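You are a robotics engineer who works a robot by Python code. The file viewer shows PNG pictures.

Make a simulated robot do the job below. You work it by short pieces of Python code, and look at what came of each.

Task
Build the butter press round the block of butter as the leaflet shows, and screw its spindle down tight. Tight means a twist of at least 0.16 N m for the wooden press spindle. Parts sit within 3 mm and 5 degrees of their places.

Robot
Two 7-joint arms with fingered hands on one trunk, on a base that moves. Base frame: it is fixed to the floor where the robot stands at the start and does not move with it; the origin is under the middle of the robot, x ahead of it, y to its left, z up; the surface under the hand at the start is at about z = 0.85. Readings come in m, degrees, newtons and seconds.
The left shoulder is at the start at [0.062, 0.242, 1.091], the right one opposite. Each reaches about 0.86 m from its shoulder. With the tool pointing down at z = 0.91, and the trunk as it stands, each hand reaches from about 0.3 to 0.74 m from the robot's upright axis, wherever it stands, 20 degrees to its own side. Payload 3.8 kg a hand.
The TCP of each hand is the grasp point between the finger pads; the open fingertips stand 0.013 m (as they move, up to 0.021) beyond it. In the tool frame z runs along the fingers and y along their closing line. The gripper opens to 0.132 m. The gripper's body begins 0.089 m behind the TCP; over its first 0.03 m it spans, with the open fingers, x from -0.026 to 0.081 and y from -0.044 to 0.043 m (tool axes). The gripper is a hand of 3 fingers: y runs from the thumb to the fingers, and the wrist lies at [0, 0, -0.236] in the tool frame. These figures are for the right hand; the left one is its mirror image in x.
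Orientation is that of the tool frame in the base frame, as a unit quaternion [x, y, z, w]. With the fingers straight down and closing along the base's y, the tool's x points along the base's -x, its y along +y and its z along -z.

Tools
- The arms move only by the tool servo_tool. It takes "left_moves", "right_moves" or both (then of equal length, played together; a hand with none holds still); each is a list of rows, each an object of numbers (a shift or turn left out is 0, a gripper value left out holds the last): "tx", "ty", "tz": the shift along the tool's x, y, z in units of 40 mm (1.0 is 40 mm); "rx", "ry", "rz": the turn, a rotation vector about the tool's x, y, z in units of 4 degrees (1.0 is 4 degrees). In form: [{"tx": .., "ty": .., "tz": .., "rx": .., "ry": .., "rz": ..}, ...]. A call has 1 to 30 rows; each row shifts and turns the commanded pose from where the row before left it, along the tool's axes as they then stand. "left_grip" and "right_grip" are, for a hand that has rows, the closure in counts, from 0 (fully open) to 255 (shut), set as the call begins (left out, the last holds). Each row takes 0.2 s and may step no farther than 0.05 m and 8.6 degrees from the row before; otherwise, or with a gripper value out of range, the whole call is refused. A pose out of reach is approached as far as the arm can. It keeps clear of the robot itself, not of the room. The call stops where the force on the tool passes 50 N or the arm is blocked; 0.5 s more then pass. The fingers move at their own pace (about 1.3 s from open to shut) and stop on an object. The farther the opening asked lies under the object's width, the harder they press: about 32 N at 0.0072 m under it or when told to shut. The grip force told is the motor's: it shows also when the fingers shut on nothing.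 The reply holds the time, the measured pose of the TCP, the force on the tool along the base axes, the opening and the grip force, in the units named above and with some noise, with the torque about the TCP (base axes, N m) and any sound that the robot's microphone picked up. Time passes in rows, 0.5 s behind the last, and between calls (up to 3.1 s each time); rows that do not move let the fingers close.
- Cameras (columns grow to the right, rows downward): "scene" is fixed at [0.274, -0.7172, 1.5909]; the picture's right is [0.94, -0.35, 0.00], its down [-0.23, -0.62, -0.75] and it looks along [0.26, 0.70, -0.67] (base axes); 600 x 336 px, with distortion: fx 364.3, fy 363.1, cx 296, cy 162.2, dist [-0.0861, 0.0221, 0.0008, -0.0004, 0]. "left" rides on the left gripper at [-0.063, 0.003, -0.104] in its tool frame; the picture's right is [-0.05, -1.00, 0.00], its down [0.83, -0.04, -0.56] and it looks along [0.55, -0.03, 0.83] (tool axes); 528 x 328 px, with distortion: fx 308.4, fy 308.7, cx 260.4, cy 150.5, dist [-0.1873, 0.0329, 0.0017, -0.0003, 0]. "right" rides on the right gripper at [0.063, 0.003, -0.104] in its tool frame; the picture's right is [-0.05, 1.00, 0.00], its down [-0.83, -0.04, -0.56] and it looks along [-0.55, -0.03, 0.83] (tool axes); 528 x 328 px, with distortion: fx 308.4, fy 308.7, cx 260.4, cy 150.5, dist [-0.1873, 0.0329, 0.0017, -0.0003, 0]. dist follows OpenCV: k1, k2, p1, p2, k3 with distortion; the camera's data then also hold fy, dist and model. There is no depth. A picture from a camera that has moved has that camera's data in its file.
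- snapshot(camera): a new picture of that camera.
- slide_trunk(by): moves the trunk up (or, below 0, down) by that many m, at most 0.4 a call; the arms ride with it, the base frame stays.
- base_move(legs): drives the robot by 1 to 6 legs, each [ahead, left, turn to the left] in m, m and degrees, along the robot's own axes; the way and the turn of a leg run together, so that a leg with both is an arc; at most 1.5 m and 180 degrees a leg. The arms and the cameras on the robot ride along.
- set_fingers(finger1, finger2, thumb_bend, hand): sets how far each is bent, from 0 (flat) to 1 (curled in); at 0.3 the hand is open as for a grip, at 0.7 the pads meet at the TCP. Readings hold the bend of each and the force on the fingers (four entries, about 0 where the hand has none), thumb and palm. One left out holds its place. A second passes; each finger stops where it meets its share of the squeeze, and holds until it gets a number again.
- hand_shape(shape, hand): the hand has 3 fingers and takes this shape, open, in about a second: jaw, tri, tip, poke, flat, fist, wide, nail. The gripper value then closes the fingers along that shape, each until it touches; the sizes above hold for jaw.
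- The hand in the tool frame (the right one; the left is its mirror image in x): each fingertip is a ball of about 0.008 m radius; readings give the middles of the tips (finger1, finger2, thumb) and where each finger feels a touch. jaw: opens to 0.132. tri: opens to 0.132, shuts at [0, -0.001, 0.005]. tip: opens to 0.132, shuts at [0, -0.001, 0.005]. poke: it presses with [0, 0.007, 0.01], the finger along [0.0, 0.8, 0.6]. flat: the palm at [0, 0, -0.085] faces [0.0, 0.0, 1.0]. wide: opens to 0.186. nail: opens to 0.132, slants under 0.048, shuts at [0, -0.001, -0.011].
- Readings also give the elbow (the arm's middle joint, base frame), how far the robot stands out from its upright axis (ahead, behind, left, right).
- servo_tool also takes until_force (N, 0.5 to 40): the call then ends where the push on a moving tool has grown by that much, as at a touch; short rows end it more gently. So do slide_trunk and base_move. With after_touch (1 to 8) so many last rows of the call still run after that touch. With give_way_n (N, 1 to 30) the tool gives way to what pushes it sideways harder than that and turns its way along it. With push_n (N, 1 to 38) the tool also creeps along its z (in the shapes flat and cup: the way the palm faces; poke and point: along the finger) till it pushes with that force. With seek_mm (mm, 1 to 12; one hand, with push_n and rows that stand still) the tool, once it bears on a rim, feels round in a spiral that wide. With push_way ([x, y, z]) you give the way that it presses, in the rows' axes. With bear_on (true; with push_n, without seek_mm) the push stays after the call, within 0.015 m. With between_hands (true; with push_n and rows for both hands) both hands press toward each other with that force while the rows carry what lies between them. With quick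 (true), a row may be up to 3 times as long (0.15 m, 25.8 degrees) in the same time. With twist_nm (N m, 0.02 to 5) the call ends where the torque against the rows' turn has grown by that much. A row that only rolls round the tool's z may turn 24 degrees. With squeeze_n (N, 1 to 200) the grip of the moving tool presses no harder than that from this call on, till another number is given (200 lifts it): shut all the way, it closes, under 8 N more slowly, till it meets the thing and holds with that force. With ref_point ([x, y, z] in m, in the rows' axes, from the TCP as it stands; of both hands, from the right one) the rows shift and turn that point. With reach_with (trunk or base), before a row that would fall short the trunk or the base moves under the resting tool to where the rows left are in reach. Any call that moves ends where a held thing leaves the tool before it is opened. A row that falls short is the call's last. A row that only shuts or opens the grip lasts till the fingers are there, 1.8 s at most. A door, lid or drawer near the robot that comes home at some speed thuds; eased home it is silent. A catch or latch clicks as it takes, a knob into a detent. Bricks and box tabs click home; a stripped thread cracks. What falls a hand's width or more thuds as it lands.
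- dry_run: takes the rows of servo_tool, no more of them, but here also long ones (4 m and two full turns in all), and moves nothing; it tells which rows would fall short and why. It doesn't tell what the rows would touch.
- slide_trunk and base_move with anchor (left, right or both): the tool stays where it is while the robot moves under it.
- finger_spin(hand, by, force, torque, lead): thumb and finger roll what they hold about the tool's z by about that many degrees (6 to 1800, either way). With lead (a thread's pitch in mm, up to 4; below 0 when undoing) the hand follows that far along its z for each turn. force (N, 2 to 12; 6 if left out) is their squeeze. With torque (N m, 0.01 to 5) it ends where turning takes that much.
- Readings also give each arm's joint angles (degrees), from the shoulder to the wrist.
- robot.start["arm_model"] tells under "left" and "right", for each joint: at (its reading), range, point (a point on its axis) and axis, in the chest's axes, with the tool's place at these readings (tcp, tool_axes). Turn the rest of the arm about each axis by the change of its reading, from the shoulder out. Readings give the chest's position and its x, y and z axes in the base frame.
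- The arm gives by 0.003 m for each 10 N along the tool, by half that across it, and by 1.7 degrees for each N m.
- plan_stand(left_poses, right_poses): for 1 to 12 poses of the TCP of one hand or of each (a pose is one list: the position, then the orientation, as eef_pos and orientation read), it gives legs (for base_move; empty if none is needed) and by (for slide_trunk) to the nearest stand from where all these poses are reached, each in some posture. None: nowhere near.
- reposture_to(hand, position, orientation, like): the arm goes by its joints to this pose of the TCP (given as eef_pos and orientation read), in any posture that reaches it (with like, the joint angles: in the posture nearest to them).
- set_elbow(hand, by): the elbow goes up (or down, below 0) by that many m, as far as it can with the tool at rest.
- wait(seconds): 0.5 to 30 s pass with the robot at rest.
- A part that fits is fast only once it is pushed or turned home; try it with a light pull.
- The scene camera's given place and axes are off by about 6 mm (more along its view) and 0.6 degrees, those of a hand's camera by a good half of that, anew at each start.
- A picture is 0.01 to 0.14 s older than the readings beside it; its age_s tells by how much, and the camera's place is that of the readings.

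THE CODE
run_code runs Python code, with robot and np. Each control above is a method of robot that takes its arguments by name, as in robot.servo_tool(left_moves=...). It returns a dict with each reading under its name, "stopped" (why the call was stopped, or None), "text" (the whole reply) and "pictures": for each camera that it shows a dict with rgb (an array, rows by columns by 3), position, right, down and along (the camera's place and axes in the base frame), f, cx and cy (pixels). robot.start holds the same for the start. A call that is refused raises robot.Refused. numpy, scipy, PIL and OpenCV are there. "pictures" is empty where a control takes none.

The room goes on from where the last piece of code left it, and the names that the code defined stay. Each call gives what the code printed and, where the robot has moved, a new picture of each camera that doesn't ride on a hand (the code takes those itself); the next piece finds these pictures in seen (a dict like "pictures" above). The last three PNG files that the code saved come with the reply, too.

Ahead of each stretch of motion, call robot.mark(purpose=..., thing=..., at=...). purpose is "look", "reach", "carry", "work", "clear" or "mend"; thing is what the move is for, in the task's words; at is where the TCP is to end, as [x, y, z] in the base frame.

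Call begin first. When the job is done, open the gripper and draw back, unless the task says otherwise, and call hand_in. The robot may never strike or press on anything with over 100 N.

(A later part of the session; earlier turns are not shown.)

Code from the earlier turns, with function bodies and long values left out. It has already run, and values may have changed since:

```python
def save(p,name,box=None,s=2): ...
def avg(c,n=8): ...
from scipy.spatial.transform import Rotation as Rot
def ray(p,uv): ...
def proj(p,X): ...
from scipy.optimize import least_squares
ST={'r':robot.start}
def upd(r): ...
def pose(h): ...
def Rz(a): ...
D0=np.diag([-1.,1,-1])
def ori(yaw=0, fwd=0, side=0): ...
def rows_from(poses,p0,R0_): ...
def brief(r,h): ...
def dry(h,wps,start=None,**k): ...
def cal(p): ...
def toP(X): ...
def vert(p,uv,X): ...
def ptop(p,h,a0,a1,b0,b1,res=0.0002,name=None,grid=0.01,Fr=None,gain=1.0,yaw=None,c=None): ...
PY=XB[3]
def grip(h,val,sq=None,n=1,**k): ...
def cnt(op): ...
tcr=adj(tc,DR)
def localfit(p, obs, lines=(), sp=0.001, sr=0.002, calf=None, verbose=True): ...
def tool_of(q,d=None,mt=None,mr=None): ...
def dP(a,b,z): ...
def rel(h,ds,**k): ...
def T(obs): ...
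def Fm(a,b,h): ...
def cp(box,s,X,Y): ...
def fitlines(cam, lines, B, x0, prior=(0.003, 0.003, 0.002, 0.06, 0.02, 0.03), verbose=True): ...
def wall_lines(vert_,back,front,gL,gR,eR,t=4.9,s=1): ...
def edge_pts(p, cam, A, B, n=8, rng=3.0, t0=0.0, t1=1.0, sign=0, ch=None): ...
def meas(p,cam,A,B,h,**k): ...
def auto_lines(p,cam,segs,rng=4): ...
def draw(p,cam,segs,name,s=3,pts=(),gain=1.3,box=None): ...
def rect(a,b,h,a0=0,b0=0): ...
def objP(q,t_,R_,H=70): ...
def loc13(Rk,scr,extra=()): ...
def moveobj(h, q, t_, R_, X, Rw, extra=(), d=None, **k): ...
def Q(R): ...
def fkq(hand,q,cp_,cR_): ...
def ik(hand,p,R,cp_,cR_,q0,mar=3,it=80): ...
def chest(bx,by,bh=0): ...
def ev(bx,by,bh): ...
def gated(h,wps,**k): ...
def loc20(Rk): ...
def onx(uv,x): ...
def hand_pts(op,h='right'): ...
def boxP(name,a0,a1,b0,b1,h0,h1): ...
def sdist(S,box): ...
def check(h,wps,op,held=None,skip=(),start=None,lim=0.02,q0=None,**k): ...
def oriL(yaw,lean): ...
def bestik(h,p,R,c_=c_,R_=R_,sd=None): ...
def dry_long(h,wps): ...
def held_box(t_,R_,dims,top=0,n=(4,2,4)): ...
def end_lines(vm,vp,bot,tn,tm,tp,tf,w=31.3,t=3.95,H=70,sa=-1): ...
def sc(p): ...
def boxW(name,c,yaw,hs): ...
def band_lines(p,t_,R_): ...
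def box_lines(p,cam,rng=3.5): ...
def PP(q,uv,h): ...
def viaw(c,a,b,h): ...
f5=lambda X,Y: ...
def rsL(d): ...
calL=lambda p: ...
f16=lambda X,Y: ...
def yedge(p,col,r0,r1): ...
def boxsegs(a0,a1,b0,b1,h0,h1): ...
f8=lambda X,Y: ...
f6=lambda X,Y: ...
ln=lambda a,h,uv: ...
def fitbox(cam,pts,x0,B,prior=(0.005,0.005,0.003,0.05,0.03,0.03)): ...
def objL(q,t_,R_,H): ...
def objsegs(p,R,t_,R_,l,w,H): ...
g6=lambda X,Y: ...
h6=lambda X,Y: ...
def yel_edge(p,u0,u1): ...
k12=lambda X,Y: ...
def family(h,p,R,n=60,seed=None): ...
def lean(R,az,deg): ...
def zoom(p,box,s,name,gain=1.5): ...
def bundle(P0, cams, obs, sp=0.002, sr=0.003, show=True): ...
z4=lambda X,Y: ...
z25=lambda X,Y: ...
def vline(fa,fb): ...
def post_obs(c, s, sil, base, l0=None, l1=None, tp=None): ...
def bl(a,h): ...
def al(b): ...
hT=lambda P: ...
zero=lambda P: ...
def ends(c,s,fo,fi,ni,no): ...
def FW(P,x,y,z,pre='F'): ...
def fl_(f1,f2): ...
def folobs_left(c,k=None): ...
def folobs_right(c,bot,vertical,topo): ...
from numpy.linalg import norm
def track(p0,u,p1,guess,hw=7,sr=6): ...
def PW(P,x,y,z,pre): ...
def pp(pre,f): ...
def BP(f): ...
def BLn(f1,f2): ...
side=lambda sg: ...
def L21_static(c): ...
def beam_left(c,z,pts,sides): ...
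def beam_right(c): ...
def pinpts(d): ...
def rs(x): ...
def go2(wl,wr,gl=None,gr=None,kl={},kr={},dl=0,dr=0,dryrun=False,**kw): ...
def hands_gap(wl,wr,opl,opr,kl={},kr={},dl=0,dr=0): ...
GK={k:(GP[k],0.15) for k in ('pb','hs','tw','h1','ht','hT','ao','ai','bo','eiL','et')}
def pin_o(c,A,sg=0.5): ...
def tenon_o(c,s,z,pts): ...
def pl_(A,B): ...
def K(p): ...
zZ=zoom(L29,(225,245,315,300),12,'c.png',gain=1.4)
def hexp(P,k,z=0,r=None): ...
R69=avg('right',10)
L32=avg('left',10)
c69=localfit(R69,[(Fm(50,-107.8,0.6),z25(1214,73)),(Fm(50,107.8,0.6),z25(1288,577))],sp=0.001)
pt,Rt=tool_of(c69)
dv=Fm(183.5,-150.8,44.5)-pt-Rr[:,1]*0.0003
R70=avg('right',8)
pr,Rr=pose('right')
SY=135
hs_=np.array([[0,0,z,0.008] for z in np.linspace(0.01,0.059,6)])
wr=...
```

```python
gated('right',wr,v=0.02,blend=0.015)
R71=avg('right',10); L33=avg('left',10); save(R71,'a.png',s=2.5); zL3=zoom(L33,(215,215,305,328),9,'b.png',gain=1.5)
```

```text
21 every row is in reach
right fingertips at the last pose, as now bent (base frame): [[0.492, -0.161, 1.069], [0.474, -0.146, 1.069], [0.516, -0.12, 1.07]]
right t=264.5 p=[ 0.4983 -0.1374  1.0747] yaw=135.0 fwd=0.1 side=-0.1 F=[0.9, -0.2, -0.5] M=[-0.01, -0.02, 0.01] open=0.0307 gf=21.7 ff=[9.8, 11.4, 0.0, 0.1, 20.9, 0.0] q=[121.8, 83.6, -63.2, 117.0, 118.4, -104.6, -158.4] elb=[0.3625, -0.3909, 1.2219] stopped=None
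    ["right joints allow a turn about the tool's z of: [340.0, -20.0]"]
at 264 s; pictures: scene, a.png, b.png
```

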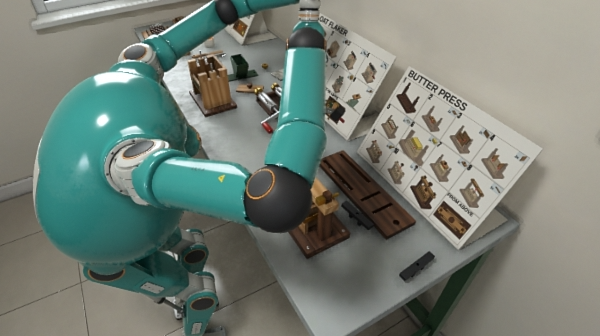

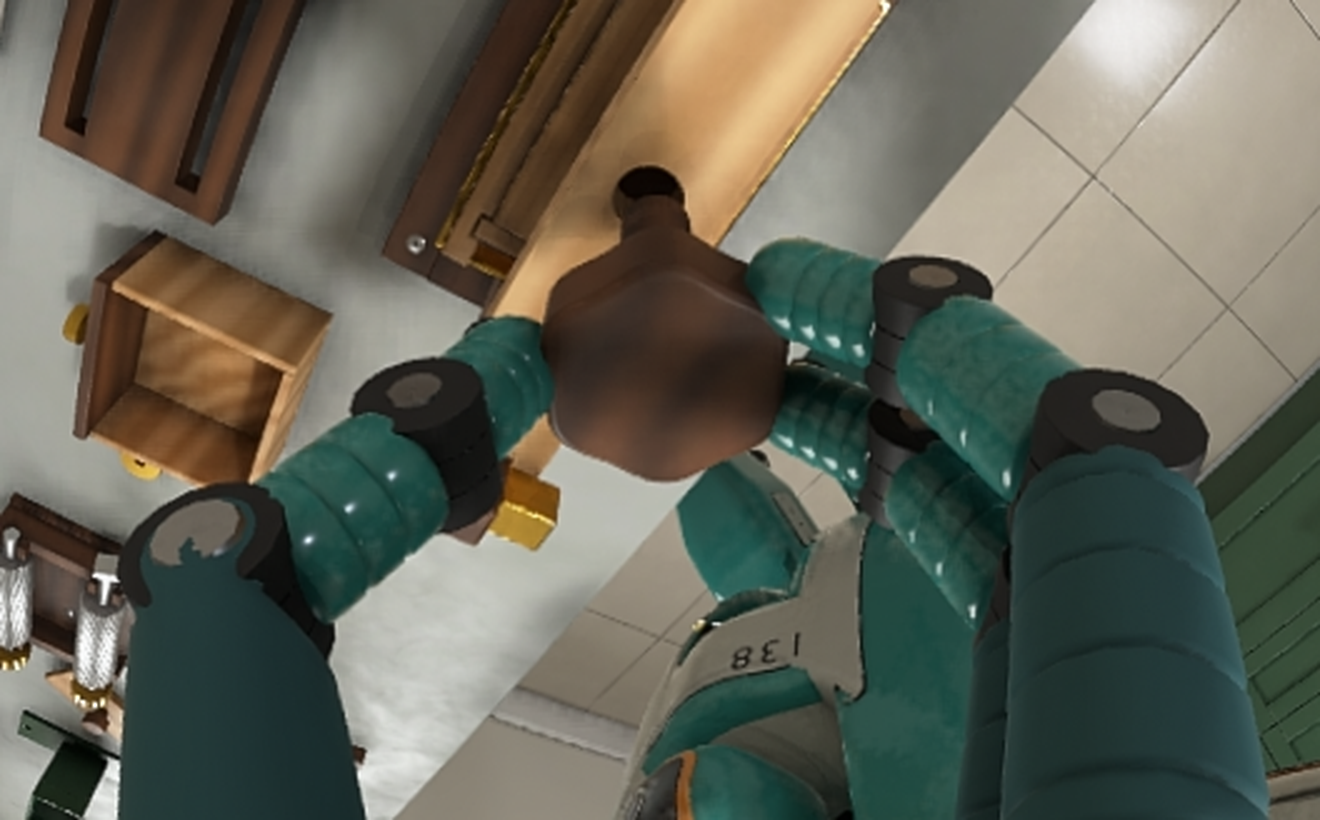

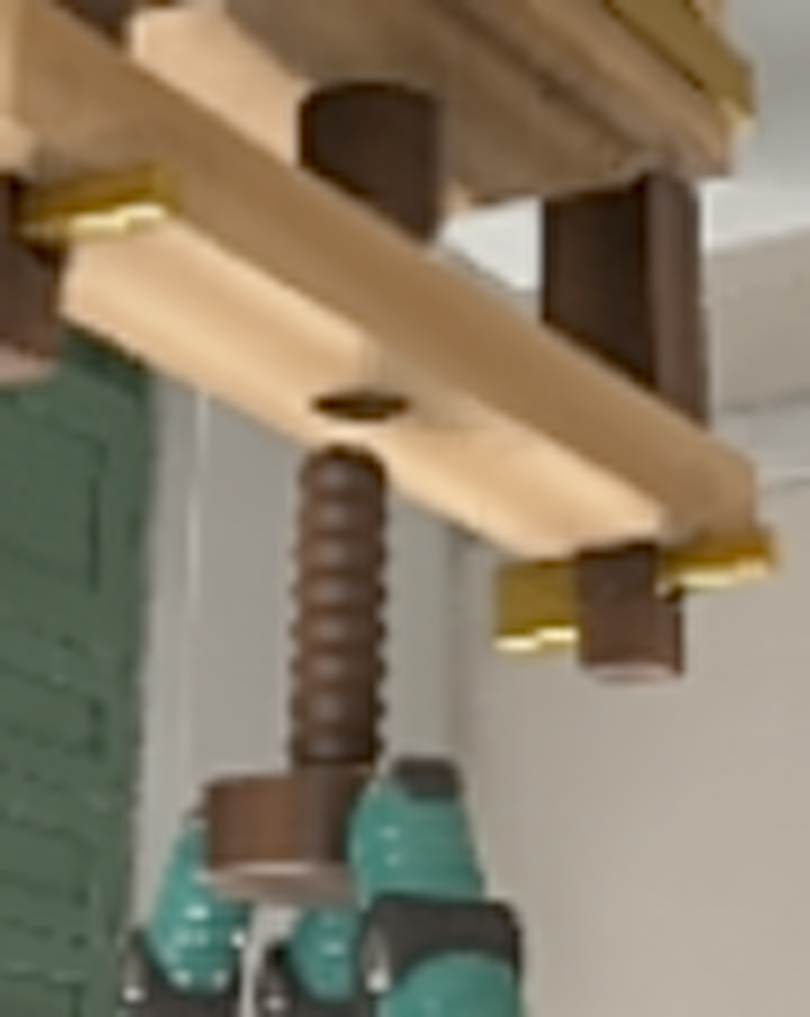

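```python
z71=zoom(R71,(210,58,322,200),7,'a.png',gain=1.9)
```

```text
at 264 s; pictures: a.png
```

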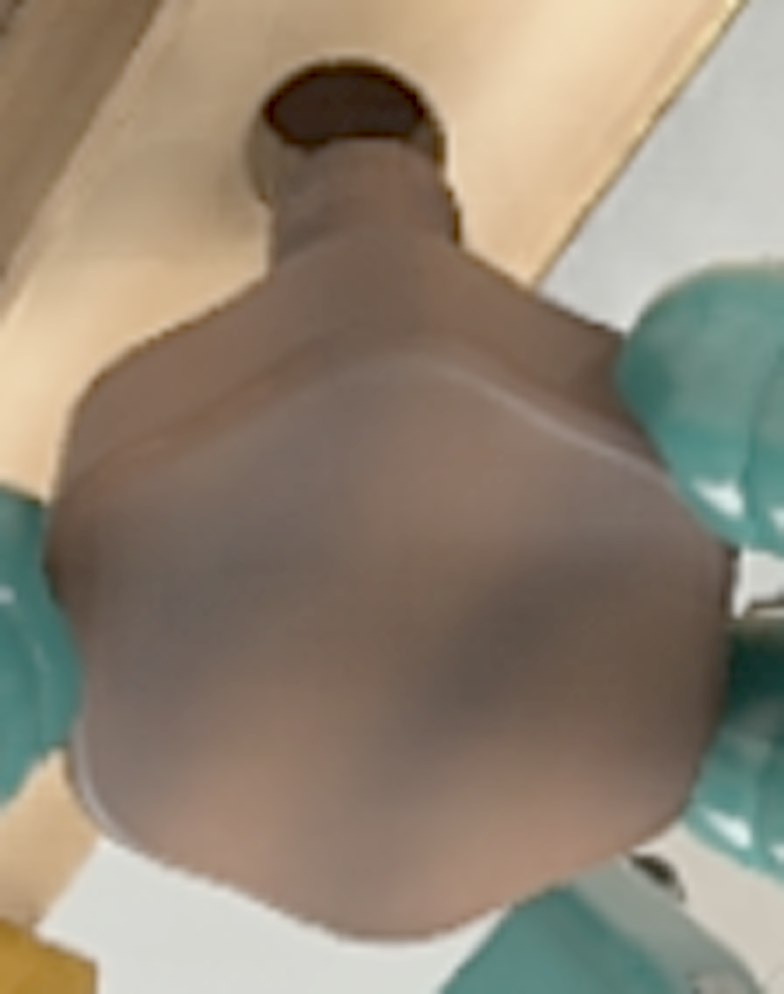

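```python
SW=lambda f:(lambda P:FW(P,*f(P),pre='S')); ax=lambda P:[FW(P,0,0,0,'S'),FW(P,0,0,-60,'S')]
O_=[('L',ax,zL3(*u)) for u in ((343,490),(339,630),(335.5,750))]+[('L',SW(lambda P:(0,0,-P['SL'])),zL3(343,460),.7),('L',SW(lambda P:(0,0,0)),zL3(326,878),1.2)]
O_+=[('L',lambda P:(P['ha'],P['hbb'],P['hb']),zL3(361,406),.4),('L',lambda P:(50,107.8,0.6),z25(618,349),.7),('L',lambda P:(50,-107.8,0.6),z25(773,513),.7)]+tenon_o('L',-1,zZ,[(-1,1,'h1',(652,432),.6),(1,1,'h1',(752,420),.8),(1,-1,'ht',(792,540),.8),(-1,1,'ht',(655,522),.8),(1,-1,'h1',(790,440),.8),(-1,1,'hb',(649,372),.6)])
yr=np.radians(135-PY); ex=np.array([np.cos(yr),np.sin(yr),0]); ey=np.array([-np.sin(yr),np.cos(yr),0]); hc=lambda P:np.array([P['ha'],P['hbb'],P['hb']])
O_+=[('R',lambda P:[hc(P)-8.54*ex-ey,hc(P)-8.54*ex+ey],z71(345,60),.4),('R',lambda P:[hc(P)-8.54*ey-ex,hc(P)-8.54*ey+ex],z71(248,152),.4),('R',lambda P:[hc(P)+8.54*ey-ex,hc(P)+8.54*ey+ex],z71(447,148),.4)]
O_+=[('R',ax,z71(365,225)),('R',SW(lambda P:(-6.5,0,-P['SL'])),z71(362,138),1.2),('R',SW(lambda P:(-20.3,0,-.5)),z71(400,352),1),('R',SW(lambda P:(20.3,0,-.3)),z71(395,943),1),('R',lambda P:[FW(P,-5,18.7,-1,'S'),FW(P,5,18.7,-1,'S')],z71(731,610),.7),('R',lambda P:[FW(P,-5,-18.7,-1,'S'),FW(P,5,-18.7,-1,'S')],z71(48,560),.7)]
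O_+=[('R',lambda P:(50,107.8,0.6),z25(416,244)),('R',lambda P:(61.1,120.7,0),z25(384,255),1)]
G=dict(GK); G.update(Sa=(0,4),Sb=(0,4),Sh=(205,2),Sy=(135-PY,3),Sp=(0,2),Sr=(0,2),SL=(68.3,1),ha=(0,.6),hbb=(0,.6))
PS_,CS=bundle(G,dict(L=calL(L33),R=cal(R71)),O_)
tip=FW(PS_,0,0,-PS_['SL'],'S'); topc=FW(PS_,0,0,0,'S'); print('tip',tip.round(2),'top',topc.round(2)); pt,Rt=tool_of(CS['R']); print('tcp',toP(pt)*1000,'knob in tool',(Fm(*topc)-pt)@Rt*1000,'tip in tool',(Fm(*tip)-pt)@Rt*1000, Rot.from_matrix(Rt@D0).as_euler('ZYX',degrees=True))
```

```text
pb=96.74±0.15, hs=108.21±0.15, tw=7.66±0.15, h1=137.48±0.15, ht=151.33±0.15, hT=69.69±0.15, ao=37.64±0.15, ai=28.21±0.15, bo=69.30±0.15, eiL=49.90±0.15, et=8.36±0.15, hb=127.98±0.37, Sa=-3.37±0.53, Sb=0.90±0.65, Sh=204.17±0.90, Sy=122.63±0.80, Sp=0.72±0.56, Sr=-0.78±0.32, SL=67.76±0.88, ha=-0.03±0.40, hbb=-0.19±0.45
L [ 0.2  0.4 -1.2] [ 0.11  0.01 -0.09] [-0.2] [-0.] [0.1] [0.3-0.4] [0.31.5] [-0.-0.1] [-0.50.4] [0.1-0.3] [-0.20.] [-0.3-0.2] [0.70.] [-0.30.8] [0.60.2] [-0.1-0.5]
R [0.4 1.4 0.8] [ 0.01 -0.04  0.02] [-0.] [-0.1] [0.] [-0.] [0.30.1] [-0.6-0.4] [-0.0.9] [-0.2] [0.5] [0.1-0.1] [-0.7-0.1]
tip [ -2.14   0.68 136.42] top [ -3.37   0.9  204.17]
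tcp [ -1.16795966  -0.27128303 202.73709908] knob in tool [-2.21956803  1.13870642 -1.43218879] tip in tool [-1.37226097  0.28164992 66.31815477] [ 1.34720647e+02  3.22815013e-02 -2.07785088e-02]
at 264 s; pictures: none, as the robot has not moved
```

```python
axv=(topc-tip)/norm(topc-tip); rv=np.cross(axv,[0,0,1]); dR=Rot.from_rotvec(Rz(PY)@rv*0.85).as_matrix()
tipw=Fm(*tip); tgt=Fm(0,-0.1,131); dv=tgt-(pt+dR@(tipw-pt)); print(dv@Rz(PY)*1000,np.degrees(rv))
robot.mark(purpose='carry',thing='spindle',at=list(pose('right')[0]+dv+[0,0,-0.012]))
r=rel('right',[(dv,dR),dP(0,0,-36)],v=0.003,blend=0.001,ease=False,until_force=3)
R72=avg('right',8); L34=avg('left',10); save(R72,'a.png',s=2.5); zoom(L34,(215,215,305,328),9,'b.png',gain=1.5)
```

```text
[ 3.16482192 -0.96154516 -5.44672842] [ 0.18795469  1.04153013 -0.        ]
right t=266.3 p=[ 0.5026 -0.1379  1.0622] yaw=134.8 fwd=0.5 side=0.2 F=[-0.1, 0.5, 1.0] M=[-0.03, 0.03, 0.02] open=0.0308 gf=21.8 ff=[10.5, 12.0, 0.1, 0.0, 21.6, 0.1] q=[120.0, 83.5, -63.5, 117.2, 117.2, -103.3, -158.9] elb=[0.3618, -0.3897, 1.2178] stopped=stopped in row 7 (right hand): the force on the tool changed by as much as was asked; the commanded pose now lies on the row's line, as far along as the tool got
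    ["right joints allow a turn about the tool's z of: [340.0, -10.0]", "stopped in row 7 (right hand): the force on the tool changed by as much as was asked; the commanded pose now lies on the row's line, as far along as the tool got"]
at 266 s; pictures: scene, a.png, b.png
```

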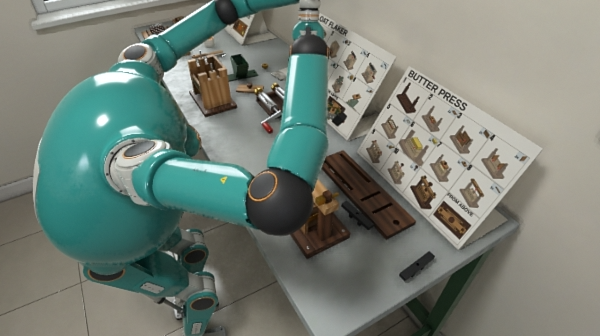

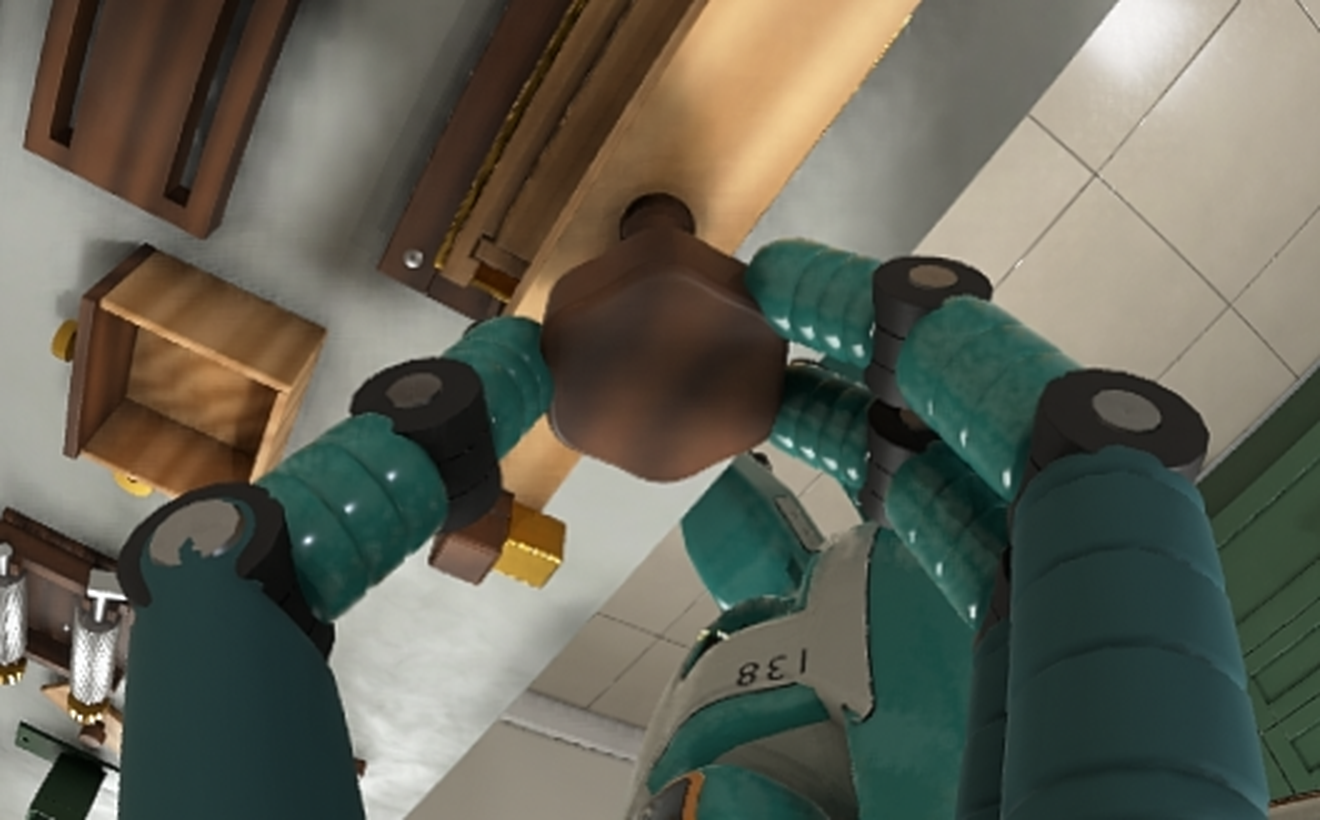

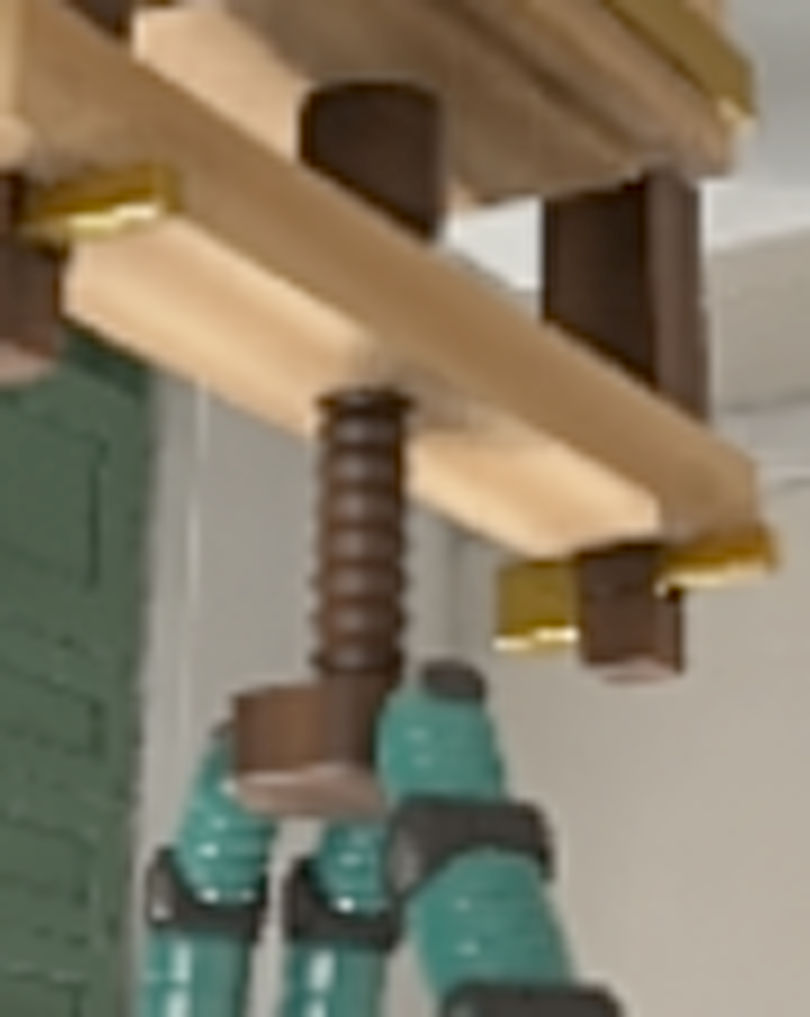

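```python
pr,Rr=pose('right'); off=np.array([-0.0022,0.0011,0.002]); ctr=pr+Rr@off
ps=[(ctr-Rz(-a)@Rr@off,Rz(-a)@Rr) for a in np.linspace(0,240,30)[1:]]
rows=rows_from(ps,pr,Rr); print(robot.dry_run(right_moves=rows)['text'].split('\n')[0])
robot.mark(purpose='work',thing='spindle',at=list(pr-[0,0,0.004]))
r=upd(robot.servo_tool(right_moves=rows,push_n=3,twist_nm=0.15)); brief(r,'right'); print(r['right_fingertips'])
R73=avg('right',8); L35=avg('left',10); save(R73,'a.png',s=2); zoom(L35,(215,215,305,328),9,'b.png',gain=1.5)
```

```text
every row is in reach
right t=272.5 p=[ 0.5005 -0.1354  1.0578] yaw=-105.3 fwd=0.9 side=0.0 F=[-1.4, -2.8, 3.5] M=[-0.03, 0.02, 0.05] open=0.031 gf=21.6 ff=[10.3, 13.4, 0.1, 0.1, 22.9, 0.0] q=[129.5, 84.4, -75.8, 118.6, 118.2, -98.9, 80.4] elb=[0.3531, -0.3871, 1.2381] stopped=None
    ["right joints allow a turn about the tool's z of: [90.0, -260.0]"]
[[0.0115, 0.0221, 0.0049], [-0.0124, 0.024, 0.0053], [0.0004, -0.0244, 0.004]]
at 273 s; pictures: scene, a.png, b.png
```

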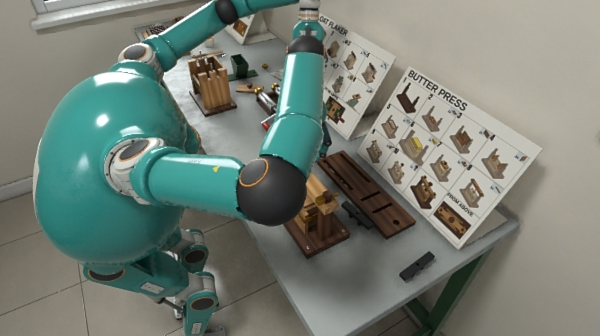

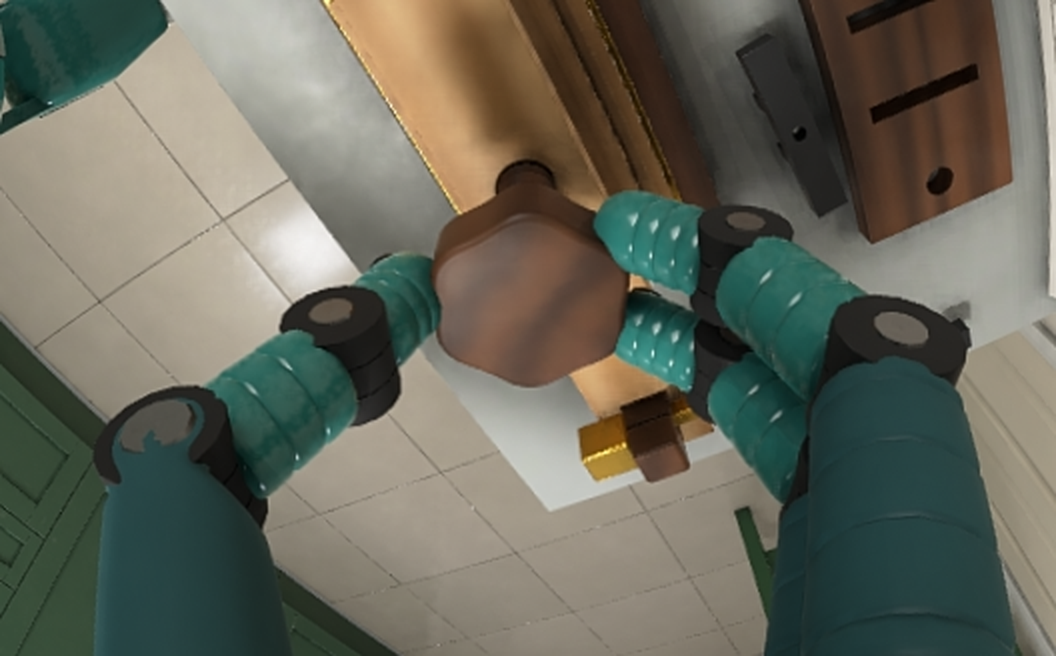

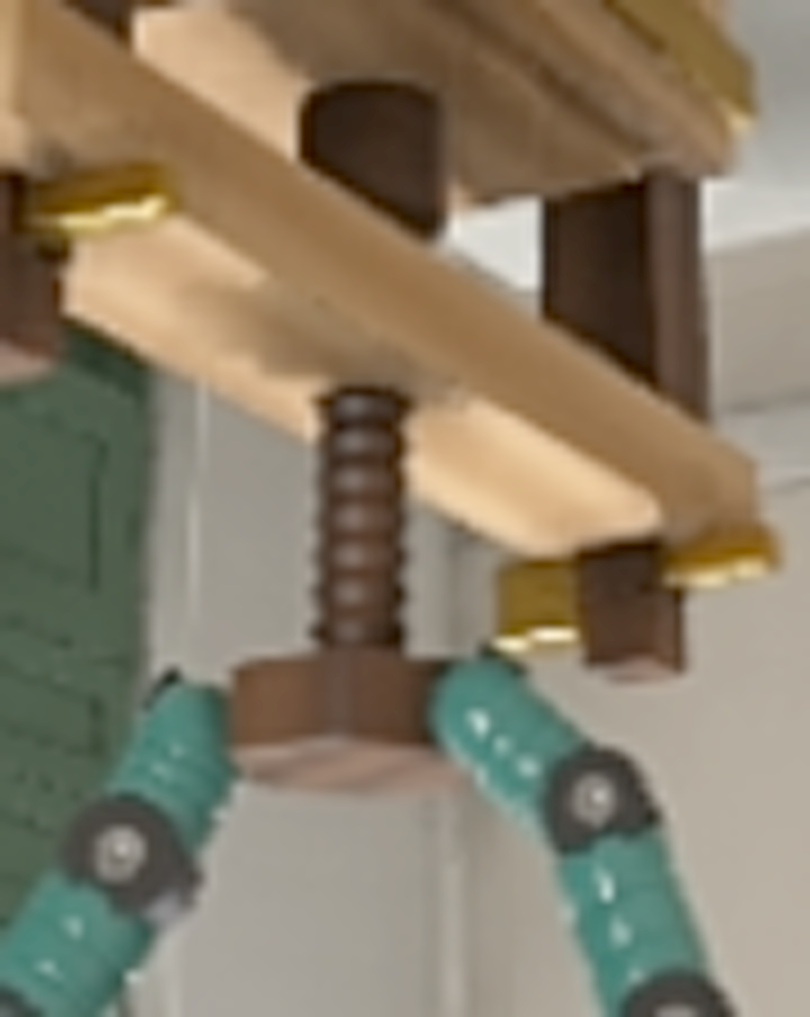

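```python
pr,Rr=pose('right'); ctr=pr+Rr@off+np.array([-0.0002,-0.0004,0])
ps=[(ctr-Rz(-a)@Rr@off-[0,0,0.006*a/360],Rz(-a)@Rr) for a in np.linspace(0,60,9)[1:]]
r=upd(robot.servo_tool(right_moves=rows_from(ps,pr,Rr),twist_nm=0.15)); brief(r,'right')
pr,Rr=pose('right'); yw=Rot.from_matrix(Rr@D0).as_euler('ZYX',degrees=True)[0]
d0=Rr@np.array([-0.0022,0.0008,0]); d0[2]=0.0005
rows=[dict(tx=0.)]+rows_from([(pr+d0,ori(yw))],pr,Rr)+[dict(rz=-a/4) for a in [14]+[23.5]*11+[17.5,10]]
print(robot.dry_run(right_moves=rows)['text'].split('\n')[0])
r=upd(robot.servo_tool(right_moves=rows,right_grip=cnt(0.054))); brief(r,'right')
R74=avg('right',8); L36=avg('left',10); z74=zoom(R74,(210,58,322,200),7,'a.png',gain=1.9); zoom(L36,(215,215,305,328),9,'b.png',gain=1.5)
```

```text
right t=274.5 p=[ 0.5011 -0.1366  1.0568] yaw=-165.4 fwd=0.7 side=-0.1 F=[-0.6, -0.9, 3.3] M=[-0.04, 0.02, 0.04] open=0.031 gf=21.7 ff=[11.2, 13.7, 0.1, 0.1, 22.4, 0.0] q=[132.3, 84.9, -80.6, 118.1, 118.8, -96.7, 138.8] elb=[0.3477, -0.3886, 1.2472] stopped=None
    ["right joints allow a turn about the tool's z of: [30.0, -320.0]"]
every row is in reach
right t=278.9 p=[ 0.4998 -0.1375  1.0562] yaw=134.7 fwd=-0.0 side=0.0 F=[0.4, 0.1, -0.6] M=[0.02, 0.01, 0.0] open=0.0535 gf=0.1 ff=[0.1, 0.0, 0.0, 0.0, 0.1, 0.2] q=[109.4, 80.6, -50.3, 118.2, 114.8, -108.1, -155.5] elb=[0.3775, -0.3872, 1.1902] stopped=None
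    ["right joints allow a turn about the tool's z of: [330.0, -20.0]"]
at 279 s; pictures: scene, a.png, b.png
```

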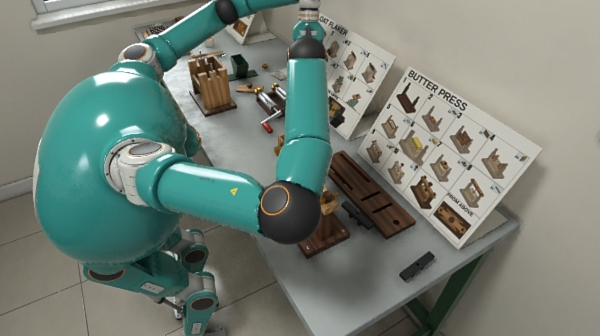

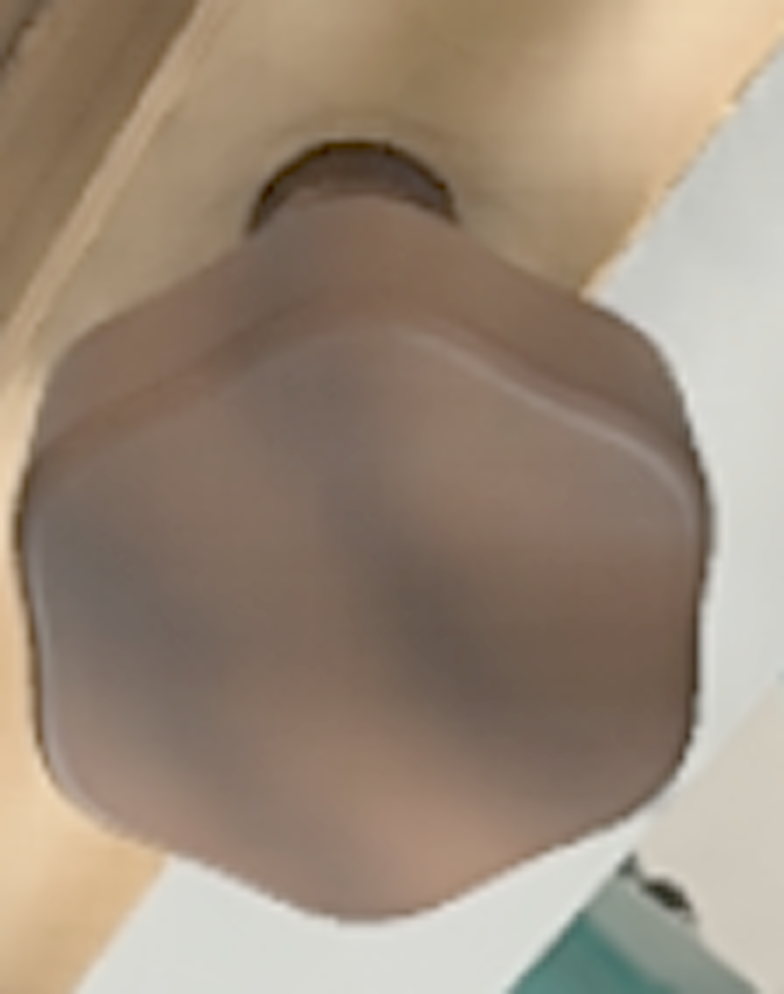

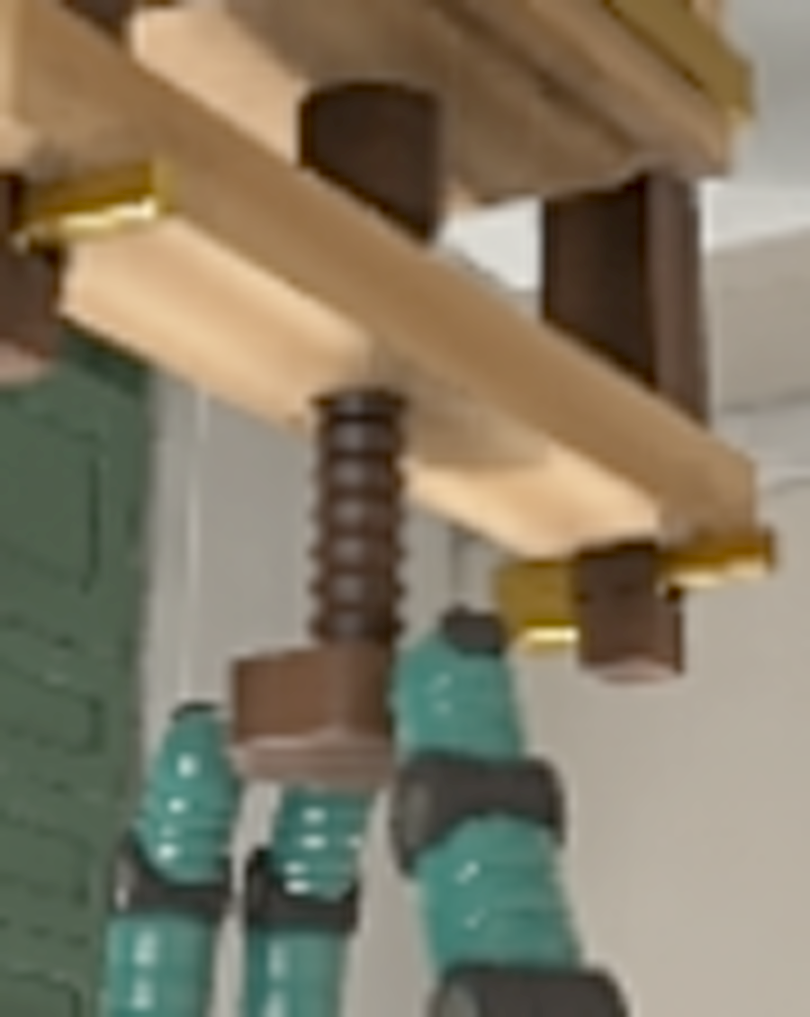

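```python
def knobfit(z,topc,botc,lf,rt,hole=None):
    def rs(x):
        c=x[:3]; r=[]; an=x[3]; ex=np.array([-np.cos(an),np.sin(an),0]); ey=np.array([np.sin(an),np.cos(an),0])
        r+=list(proj(tcr,c-ex*0.0203+[0,0,0.0005])[0]-z(*topc))+list(proj(tcr,c+ex*0.0203+[0,0,0.0003])[0]-z(*botc))
        for sg,u in ((-1,lf),(1,rt)):
            A=c+sg*ey*0.0187+[0,0,0.001]-tcr['position']; n=np.cross(A,ex); n/=norm(n); r.append(ray(tcr,z(*u))[0]@n*308)
        return r
    ff=least_squares(rs,np.zeros(4),x_scale=[1e-3]*3+[.02]); print('knob in tool',(ff.x[:3]*1000).round(2),np.degrees(ff.x[3]).round(1),ff.fun.round(1)); return ff.x
knobfit(z71,(400,352),(395,943),(48,560),(731,610)); k=knobfit(z74,(372,322),(368,923),(24,600),(701,600))
try: print(robot.dry_run(right_moves=[dict(rz=5.5,tz=0.009)]*3)['text'].split('\n')[0])
except robot.Refused as e: print('refused',e)
```

```text
knob in tool [-2.58  1.13 -0.74] -2.4 [-0.5 -0.6 -0.2  0.9  1.  -0.4]
knob in tool [-0.98 -0.41 -0.49] -2.9 [-0.5 -0.5 -0.4  0.7  1.  -0.1]
every row is in reach
at 279 s; pictures: scene
```

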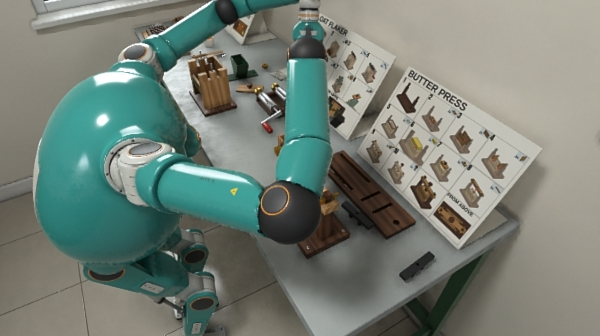

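```python
qL=CS['L']; z32=zoom(L32,(185,200,315,300),9,None)
dirc=qL['position']-Fm(0,0,90); dirc[2]=0; dirc/=norm(dirc)
for u in ((640,215),(665,338)): print('boss',toP(vert(qL,z32(*u),Fm(0,0,80)+dirc*0.013))*1000)
PITCH=0.006
ANG=[10,17.5]+[23.5]*11+[14]
def stroke(corr=(0,0,0),ang=ANG,tw=0.12,sq=22):
    rows=[dict(tx=corr[0]/40,ty=corr[1]/40,tz=corr[2]/40)]+[dict(tx=0.)]*4+[dict(rz=a/4,tz=PITCH*a/360/0.04) for a in ang]
    r=upd(robot.servo_tool(right_moves=rows,right_grip=255,squeeze_n=sq,twist_nm=tw)); brief(r,'right'); print(r['right_fingertips']); return r
def back(corr=(0,0,0),ang=ANG):
    rows=[dict(tx=0.)]+([dict(tx=corr[0]/40,ty=corr[1]/40,tz=corr[2]/40)] if any(corr) else [])+[dict(rz=-a/4) for a in ang]
    r=upd(robot.servo_tool(right_moves=rows,right_grip=cnt(0.052))); brief(r,'right'); return r
robot.mark(purpose='work',thing='spindle',at=list(pose('right')[0]-[0,0,0.005]))
try: r=stroke((-0.7,-0.4,-0.3))
except robot.Refused as e: print('refused',e)
```

```text
boss [ 7.35904225 10.7323075  76.2819238 ]
boss [11.17594651  8.42012132 98.21784031]
right t=284.2 p=[ 0.4997 -0.135   1.0521] yaw=-165.1 fwd=0.1 side=-0.2 F=[0.1, 1.2, 0.9] M=[-0.02, 0.03, 0.02] open=0.0306 gf=22.1 ff=[11.3, 10.7, 0.0, 0.0, 21.1, 0.0] q=[132.9, 85.9, -81.1, 119.4, 118.6, -95.9, 138.7] elb=[0.3463, -0.3892, 1.2414] stopped=None
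    ["right joints allow a turn about the tool's z of: [30.0, -320.0]"]
[[0.0114, 0.0225, 0.0046], [-0.0119, 0.0227, 0.0055], [0.0, -0.0236, 0.0036]]
at 284 s; pictures: scene
```

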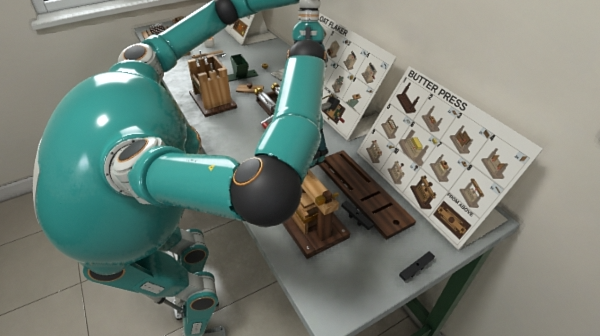

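```python
for i in range(2):
    robot.mark(purpose='work',thing='spindle',at=list(pose('right')[0]-[0,0,0.005]))
    r=back()
    if r['stopped']: break
    r=stroke()
    if r['stopped']: break
L37=avg('left',10); R75=avg('right',6); zoom(L37,(185,200,315,310),8,'a.png',gain=1.5); save(R75,'b.png',s=2)
```

```text
right t=288.5 p=[ 0.5001 -0.1354  1.052 ] yaw=135.0 fwd=0.2 side=0.1 F=[-0.1, 0.0, -0.4] M=[-0.03, 0.0, 0.01] open=0.0513 gf=0.0 ff=[0.0, 0.1, 0.1, 0.0, 0.0, 0.1] q=[109.6, 81.0, -51.5, 118.8, 114.5, -106.9, -155.9] elb=[0.3778, -0.3907, 1.1909] stopped=None
    ["right joints allow a turn about the tool's z of: [330.0, -20.0]"]
right t=293.4 p=[ 0.4998 -0.1366  1.0467] yaw=-165.4 fwd=0.2 side=-0.1 F=[0.0, -0.1, 0.6] M=[0.0, -0.03, 0.04] open=0.0311 gf=22.3 ff=[11.0, 11.4, 0.0, 0.0, 20.8, 0.1] q=[132.9, 86.0, -81.5, 119.8, 118.3, -95.4, 139.0] elb=[0.3436, -0.3882, 1.2425] stopped=None
    ["right joints allow a turn about the tool's z of: [30.0, -320.0]"]
[[0.0126, 0.0227, 0.0052], [-0.0122, 0.0221, 0.005], [-0.0002, -0.024, 0.0037]]
right t=297.8 p=[ 0.5008 -0.1363  1.0467] yaw=134.6 fwd=0.0 side=0.3 F=[-0.1, -0.1, 0.7] M=[-0.01, 0.02, -0.01] open=0.0511 gf=0.1 ff=[0.0, 0.0, 0.0, 0.0, 0.1, 0.0] q=[110.5, 81.4, -52.9, 119.2, 114.4, -106.1, -155.7] elb=[0.3715, -0.3902, 1.19] stopped=None
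    ["right joints allow a turn about the tool's z of: [330.0, -20.0]"]
right t=302.7 p=[ 0.4996 -0.1363  1.0417] yaw=-165.5 fwd=0.3 side=-0.0 F=[0.1, -3.0, 1.5] M=[-0.05, -0.02, 0.03] open=0.0305 gf=21.9 ff=[12.5, 10.7, 0.0, 0.0, 19.8, 0.1] q=[131.2, 85.8, -81.5, 120.4, 117.3, -94.5, 139.2] elb=[0.3473, -0.3907, 1.2414] stopped=None
    ["right joints allow a turn about the tool's z of: [30.0, -320.0]"]
[[0.0119, 0.0225, 0.0044], [-0.0118, 0.022, 0.0045], [0.0001, -0.024, 0.0043]]
at 303 s; pictures: scene, a.png, b.png
```

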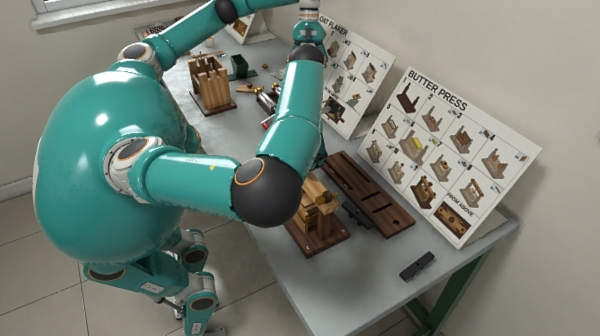

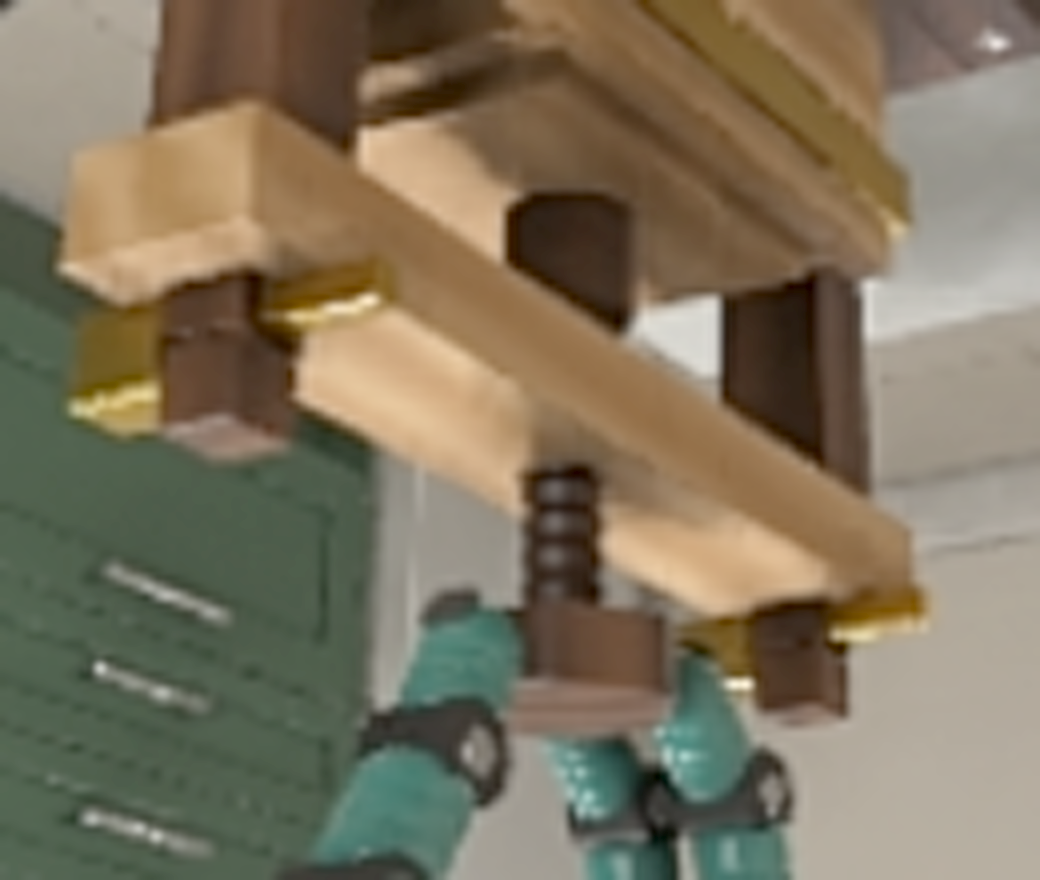

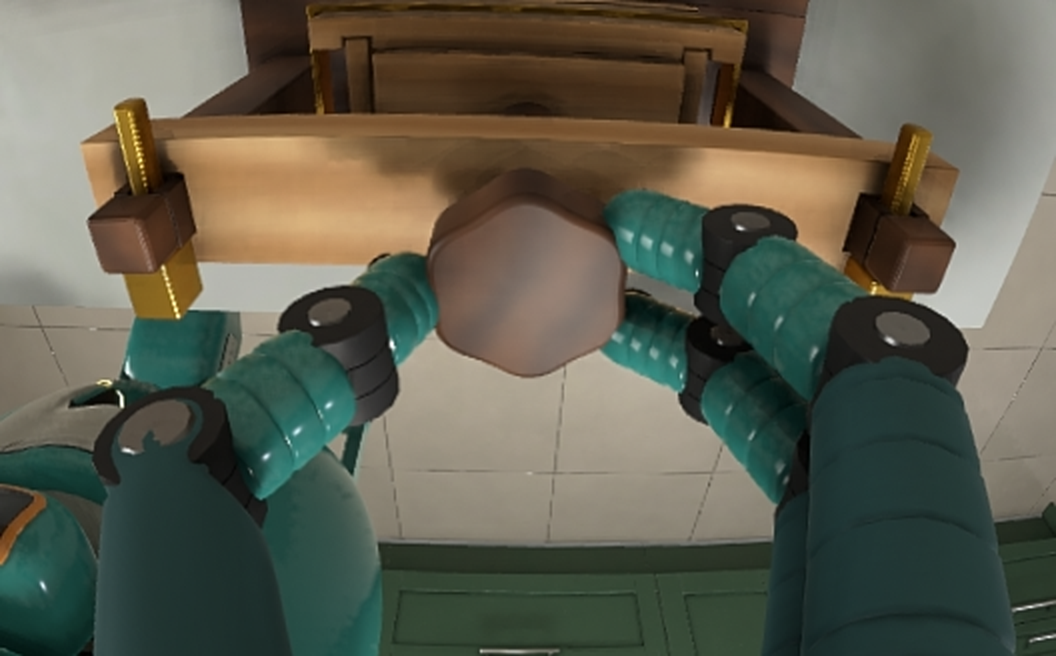

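```python
pr,Rr=pose('right'); cw=Rr.T@np.array([0,-0.45,0.2])
robot.mark(purpose='work',thing='spindle',at=list(pr-[0,0,0.005]))
r=back(tuple(cw))
r=stroke(ang=[10,18]+[23]*6+[14]+[8]*15,tw=0.1)
L38=avg('left',10); zoom(L38,(185,200,315,310),8,'a.png',gain=1.5)
```

```text
right t=307.2 p=[ 0.5001 -0.1362  1.0414] yaw=134.8 fwd=0.1 side=0.1 F=[0.6, 0.6, -0.4] M=[0.02, -0.01, 0.02] open=0.0512 gf=0.1 ff=[0.0, 0.0, 0.0, 0.1, 0.1, 0.0] q=[110.0, 81.8, -53.1, 119.9, 113.9, -105.3, -155.8] elb=[0.3734, -0.3917, 1.1894] stopped=None
    ["right joints allow a turn about the tool's z of: [330.0, -20.0]"]
right t=312.4 p=[ 0.4995 -0.1381  1.0376] yaw=-90.1 fwd=-0.1 side=-0.2 F=[-0.6, -1.3, 0.4] M=[-0.03, 0.02, -0.17] open=0.0316 gf=22.2 ff=[11.2, 10.5, 0.0, 0.1, 20.6, 0.1] q=[125.5, 85.8, -74.4, 120.8, 116.3, -96.6, 64.9] elb=[0.3517, -0.3931, 1.226] stopped=stopped in row 21 (right hand): the torque grew by the amount asked; the commanded pose is now the measured one
    ["right joints allow a turn about the tool's z of: [110.0, -240.0]", 'stopped in row 21 (right hand): the torque grew by the amount asked; the commanded pose is now the measured one']
[[0.0119, 0.0234, 0.005], [-0.0114, 0.0219, 0.0039], [0.0003, -0.0228, 0.004]]
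at 312 s; pictures: scene, a.png
```

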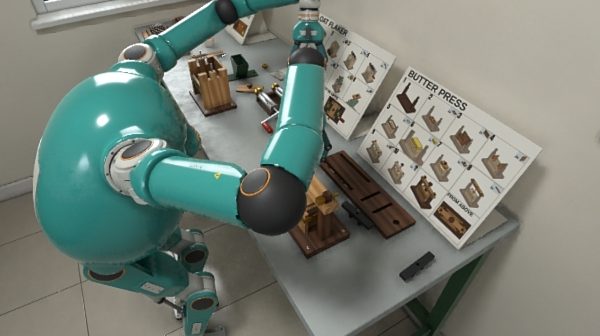

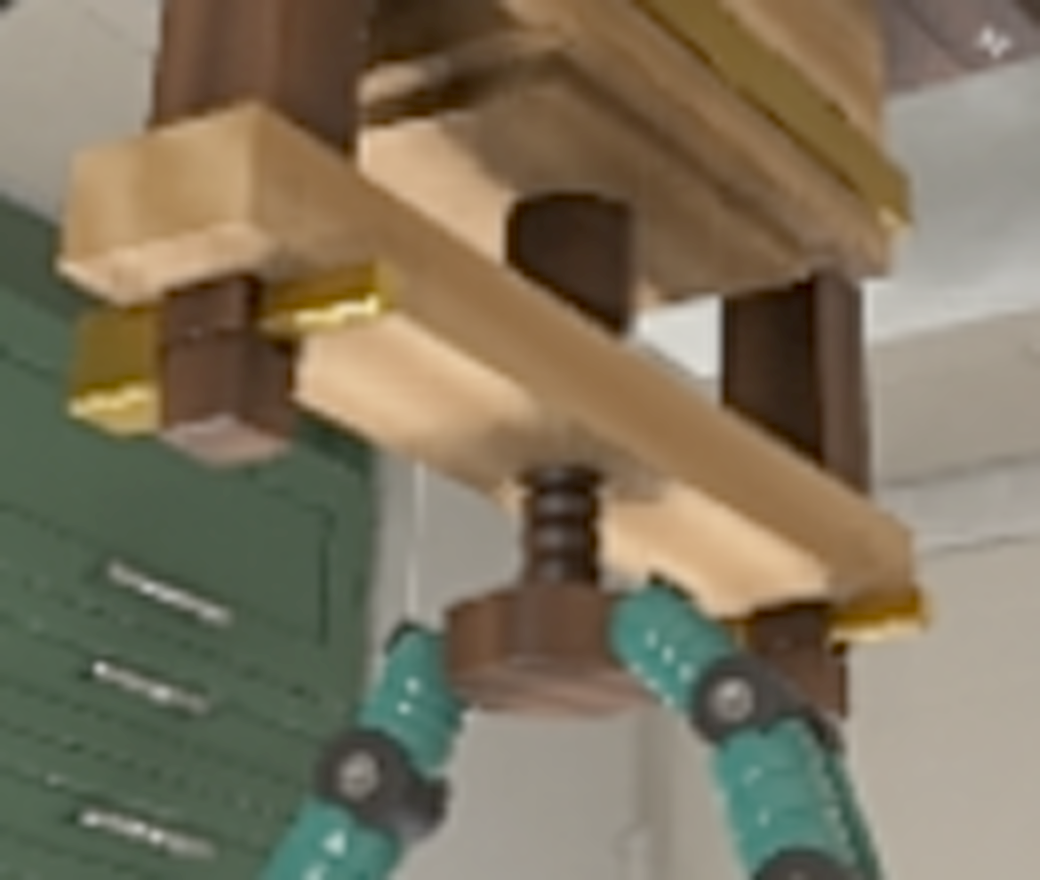

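```python
print(ST['r']['text'][-600:])
robot.mark(purpose='work',thing='spindle',at=list(pose('right')[0]))
def nudge(deg,n=3,tw=None):
    rows=[dict(rz=deg/n/4,tz=PITCH*deg/n/360/0.04)]*n+[dict(tx=0.)]*3
    r=upd(robot.servo_tool(right_moves=rows,**({'twist_nm':tw} if tw else {}))); brief(r,'right'); print(r['right_fingertips']); return r
r=nudge(4.5)
```

```text
0047], [-0.0092, 0.0176, 0.0048], [0.0007, -0.0177, 0.0044]]
right_joint angles: [125.5, 85.8, -74.4, 120.8, 116.3, -96.6, 64.9]
right_elbow: [0.3517, -0.3931, 1.226]
right joints allow a turn about the tool's z of: [110.0, -240.0]
trunk travel left (down, up): [-0.401, 0.081]
robot x, y, heading: [0.1034, 0.0911, 0.2]
stands out: [0.617, 0.28, 0.436, 0.551]
chest position: [0.1333, 0.0902, 1.1013]
chest axes: [[0.9156, 0.0001, -0.4021], [0.0, 1.0, 0.0001], [0.4021, -0.0001, 0.9156]]
stopped in row 21 (right hand): the torque grew by the amount asked; the commanded pose is now the measured one
right t=313.7 p=[ 0.4994 -0.1379  1.0376] yaw=-94.0 fwd=0.2 side=-0.2 F=[-0.1, -0.9, -0.2] M=[0.02, 0.01, 0.18] open=0.0316 gf=21.9 ff=[12.6, 9.7, 0.1, 0.1, 22.1, 0.0] q=[125.7, 85.8, -74.6, 120.9, 116.3, -96.5, 69.0] elb=[0.3531, -0.3921, 1.2296] stopped=None
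    ["right joints allow a turn about the tool's z of: [100.0, -250.0]"]
[[0.0119, 0.0234, 0.005], [-0.0122, 0.0232, 0.0048], [0.0003, -0.0228, 0.004]]
at 314 s; pictures: scene
```

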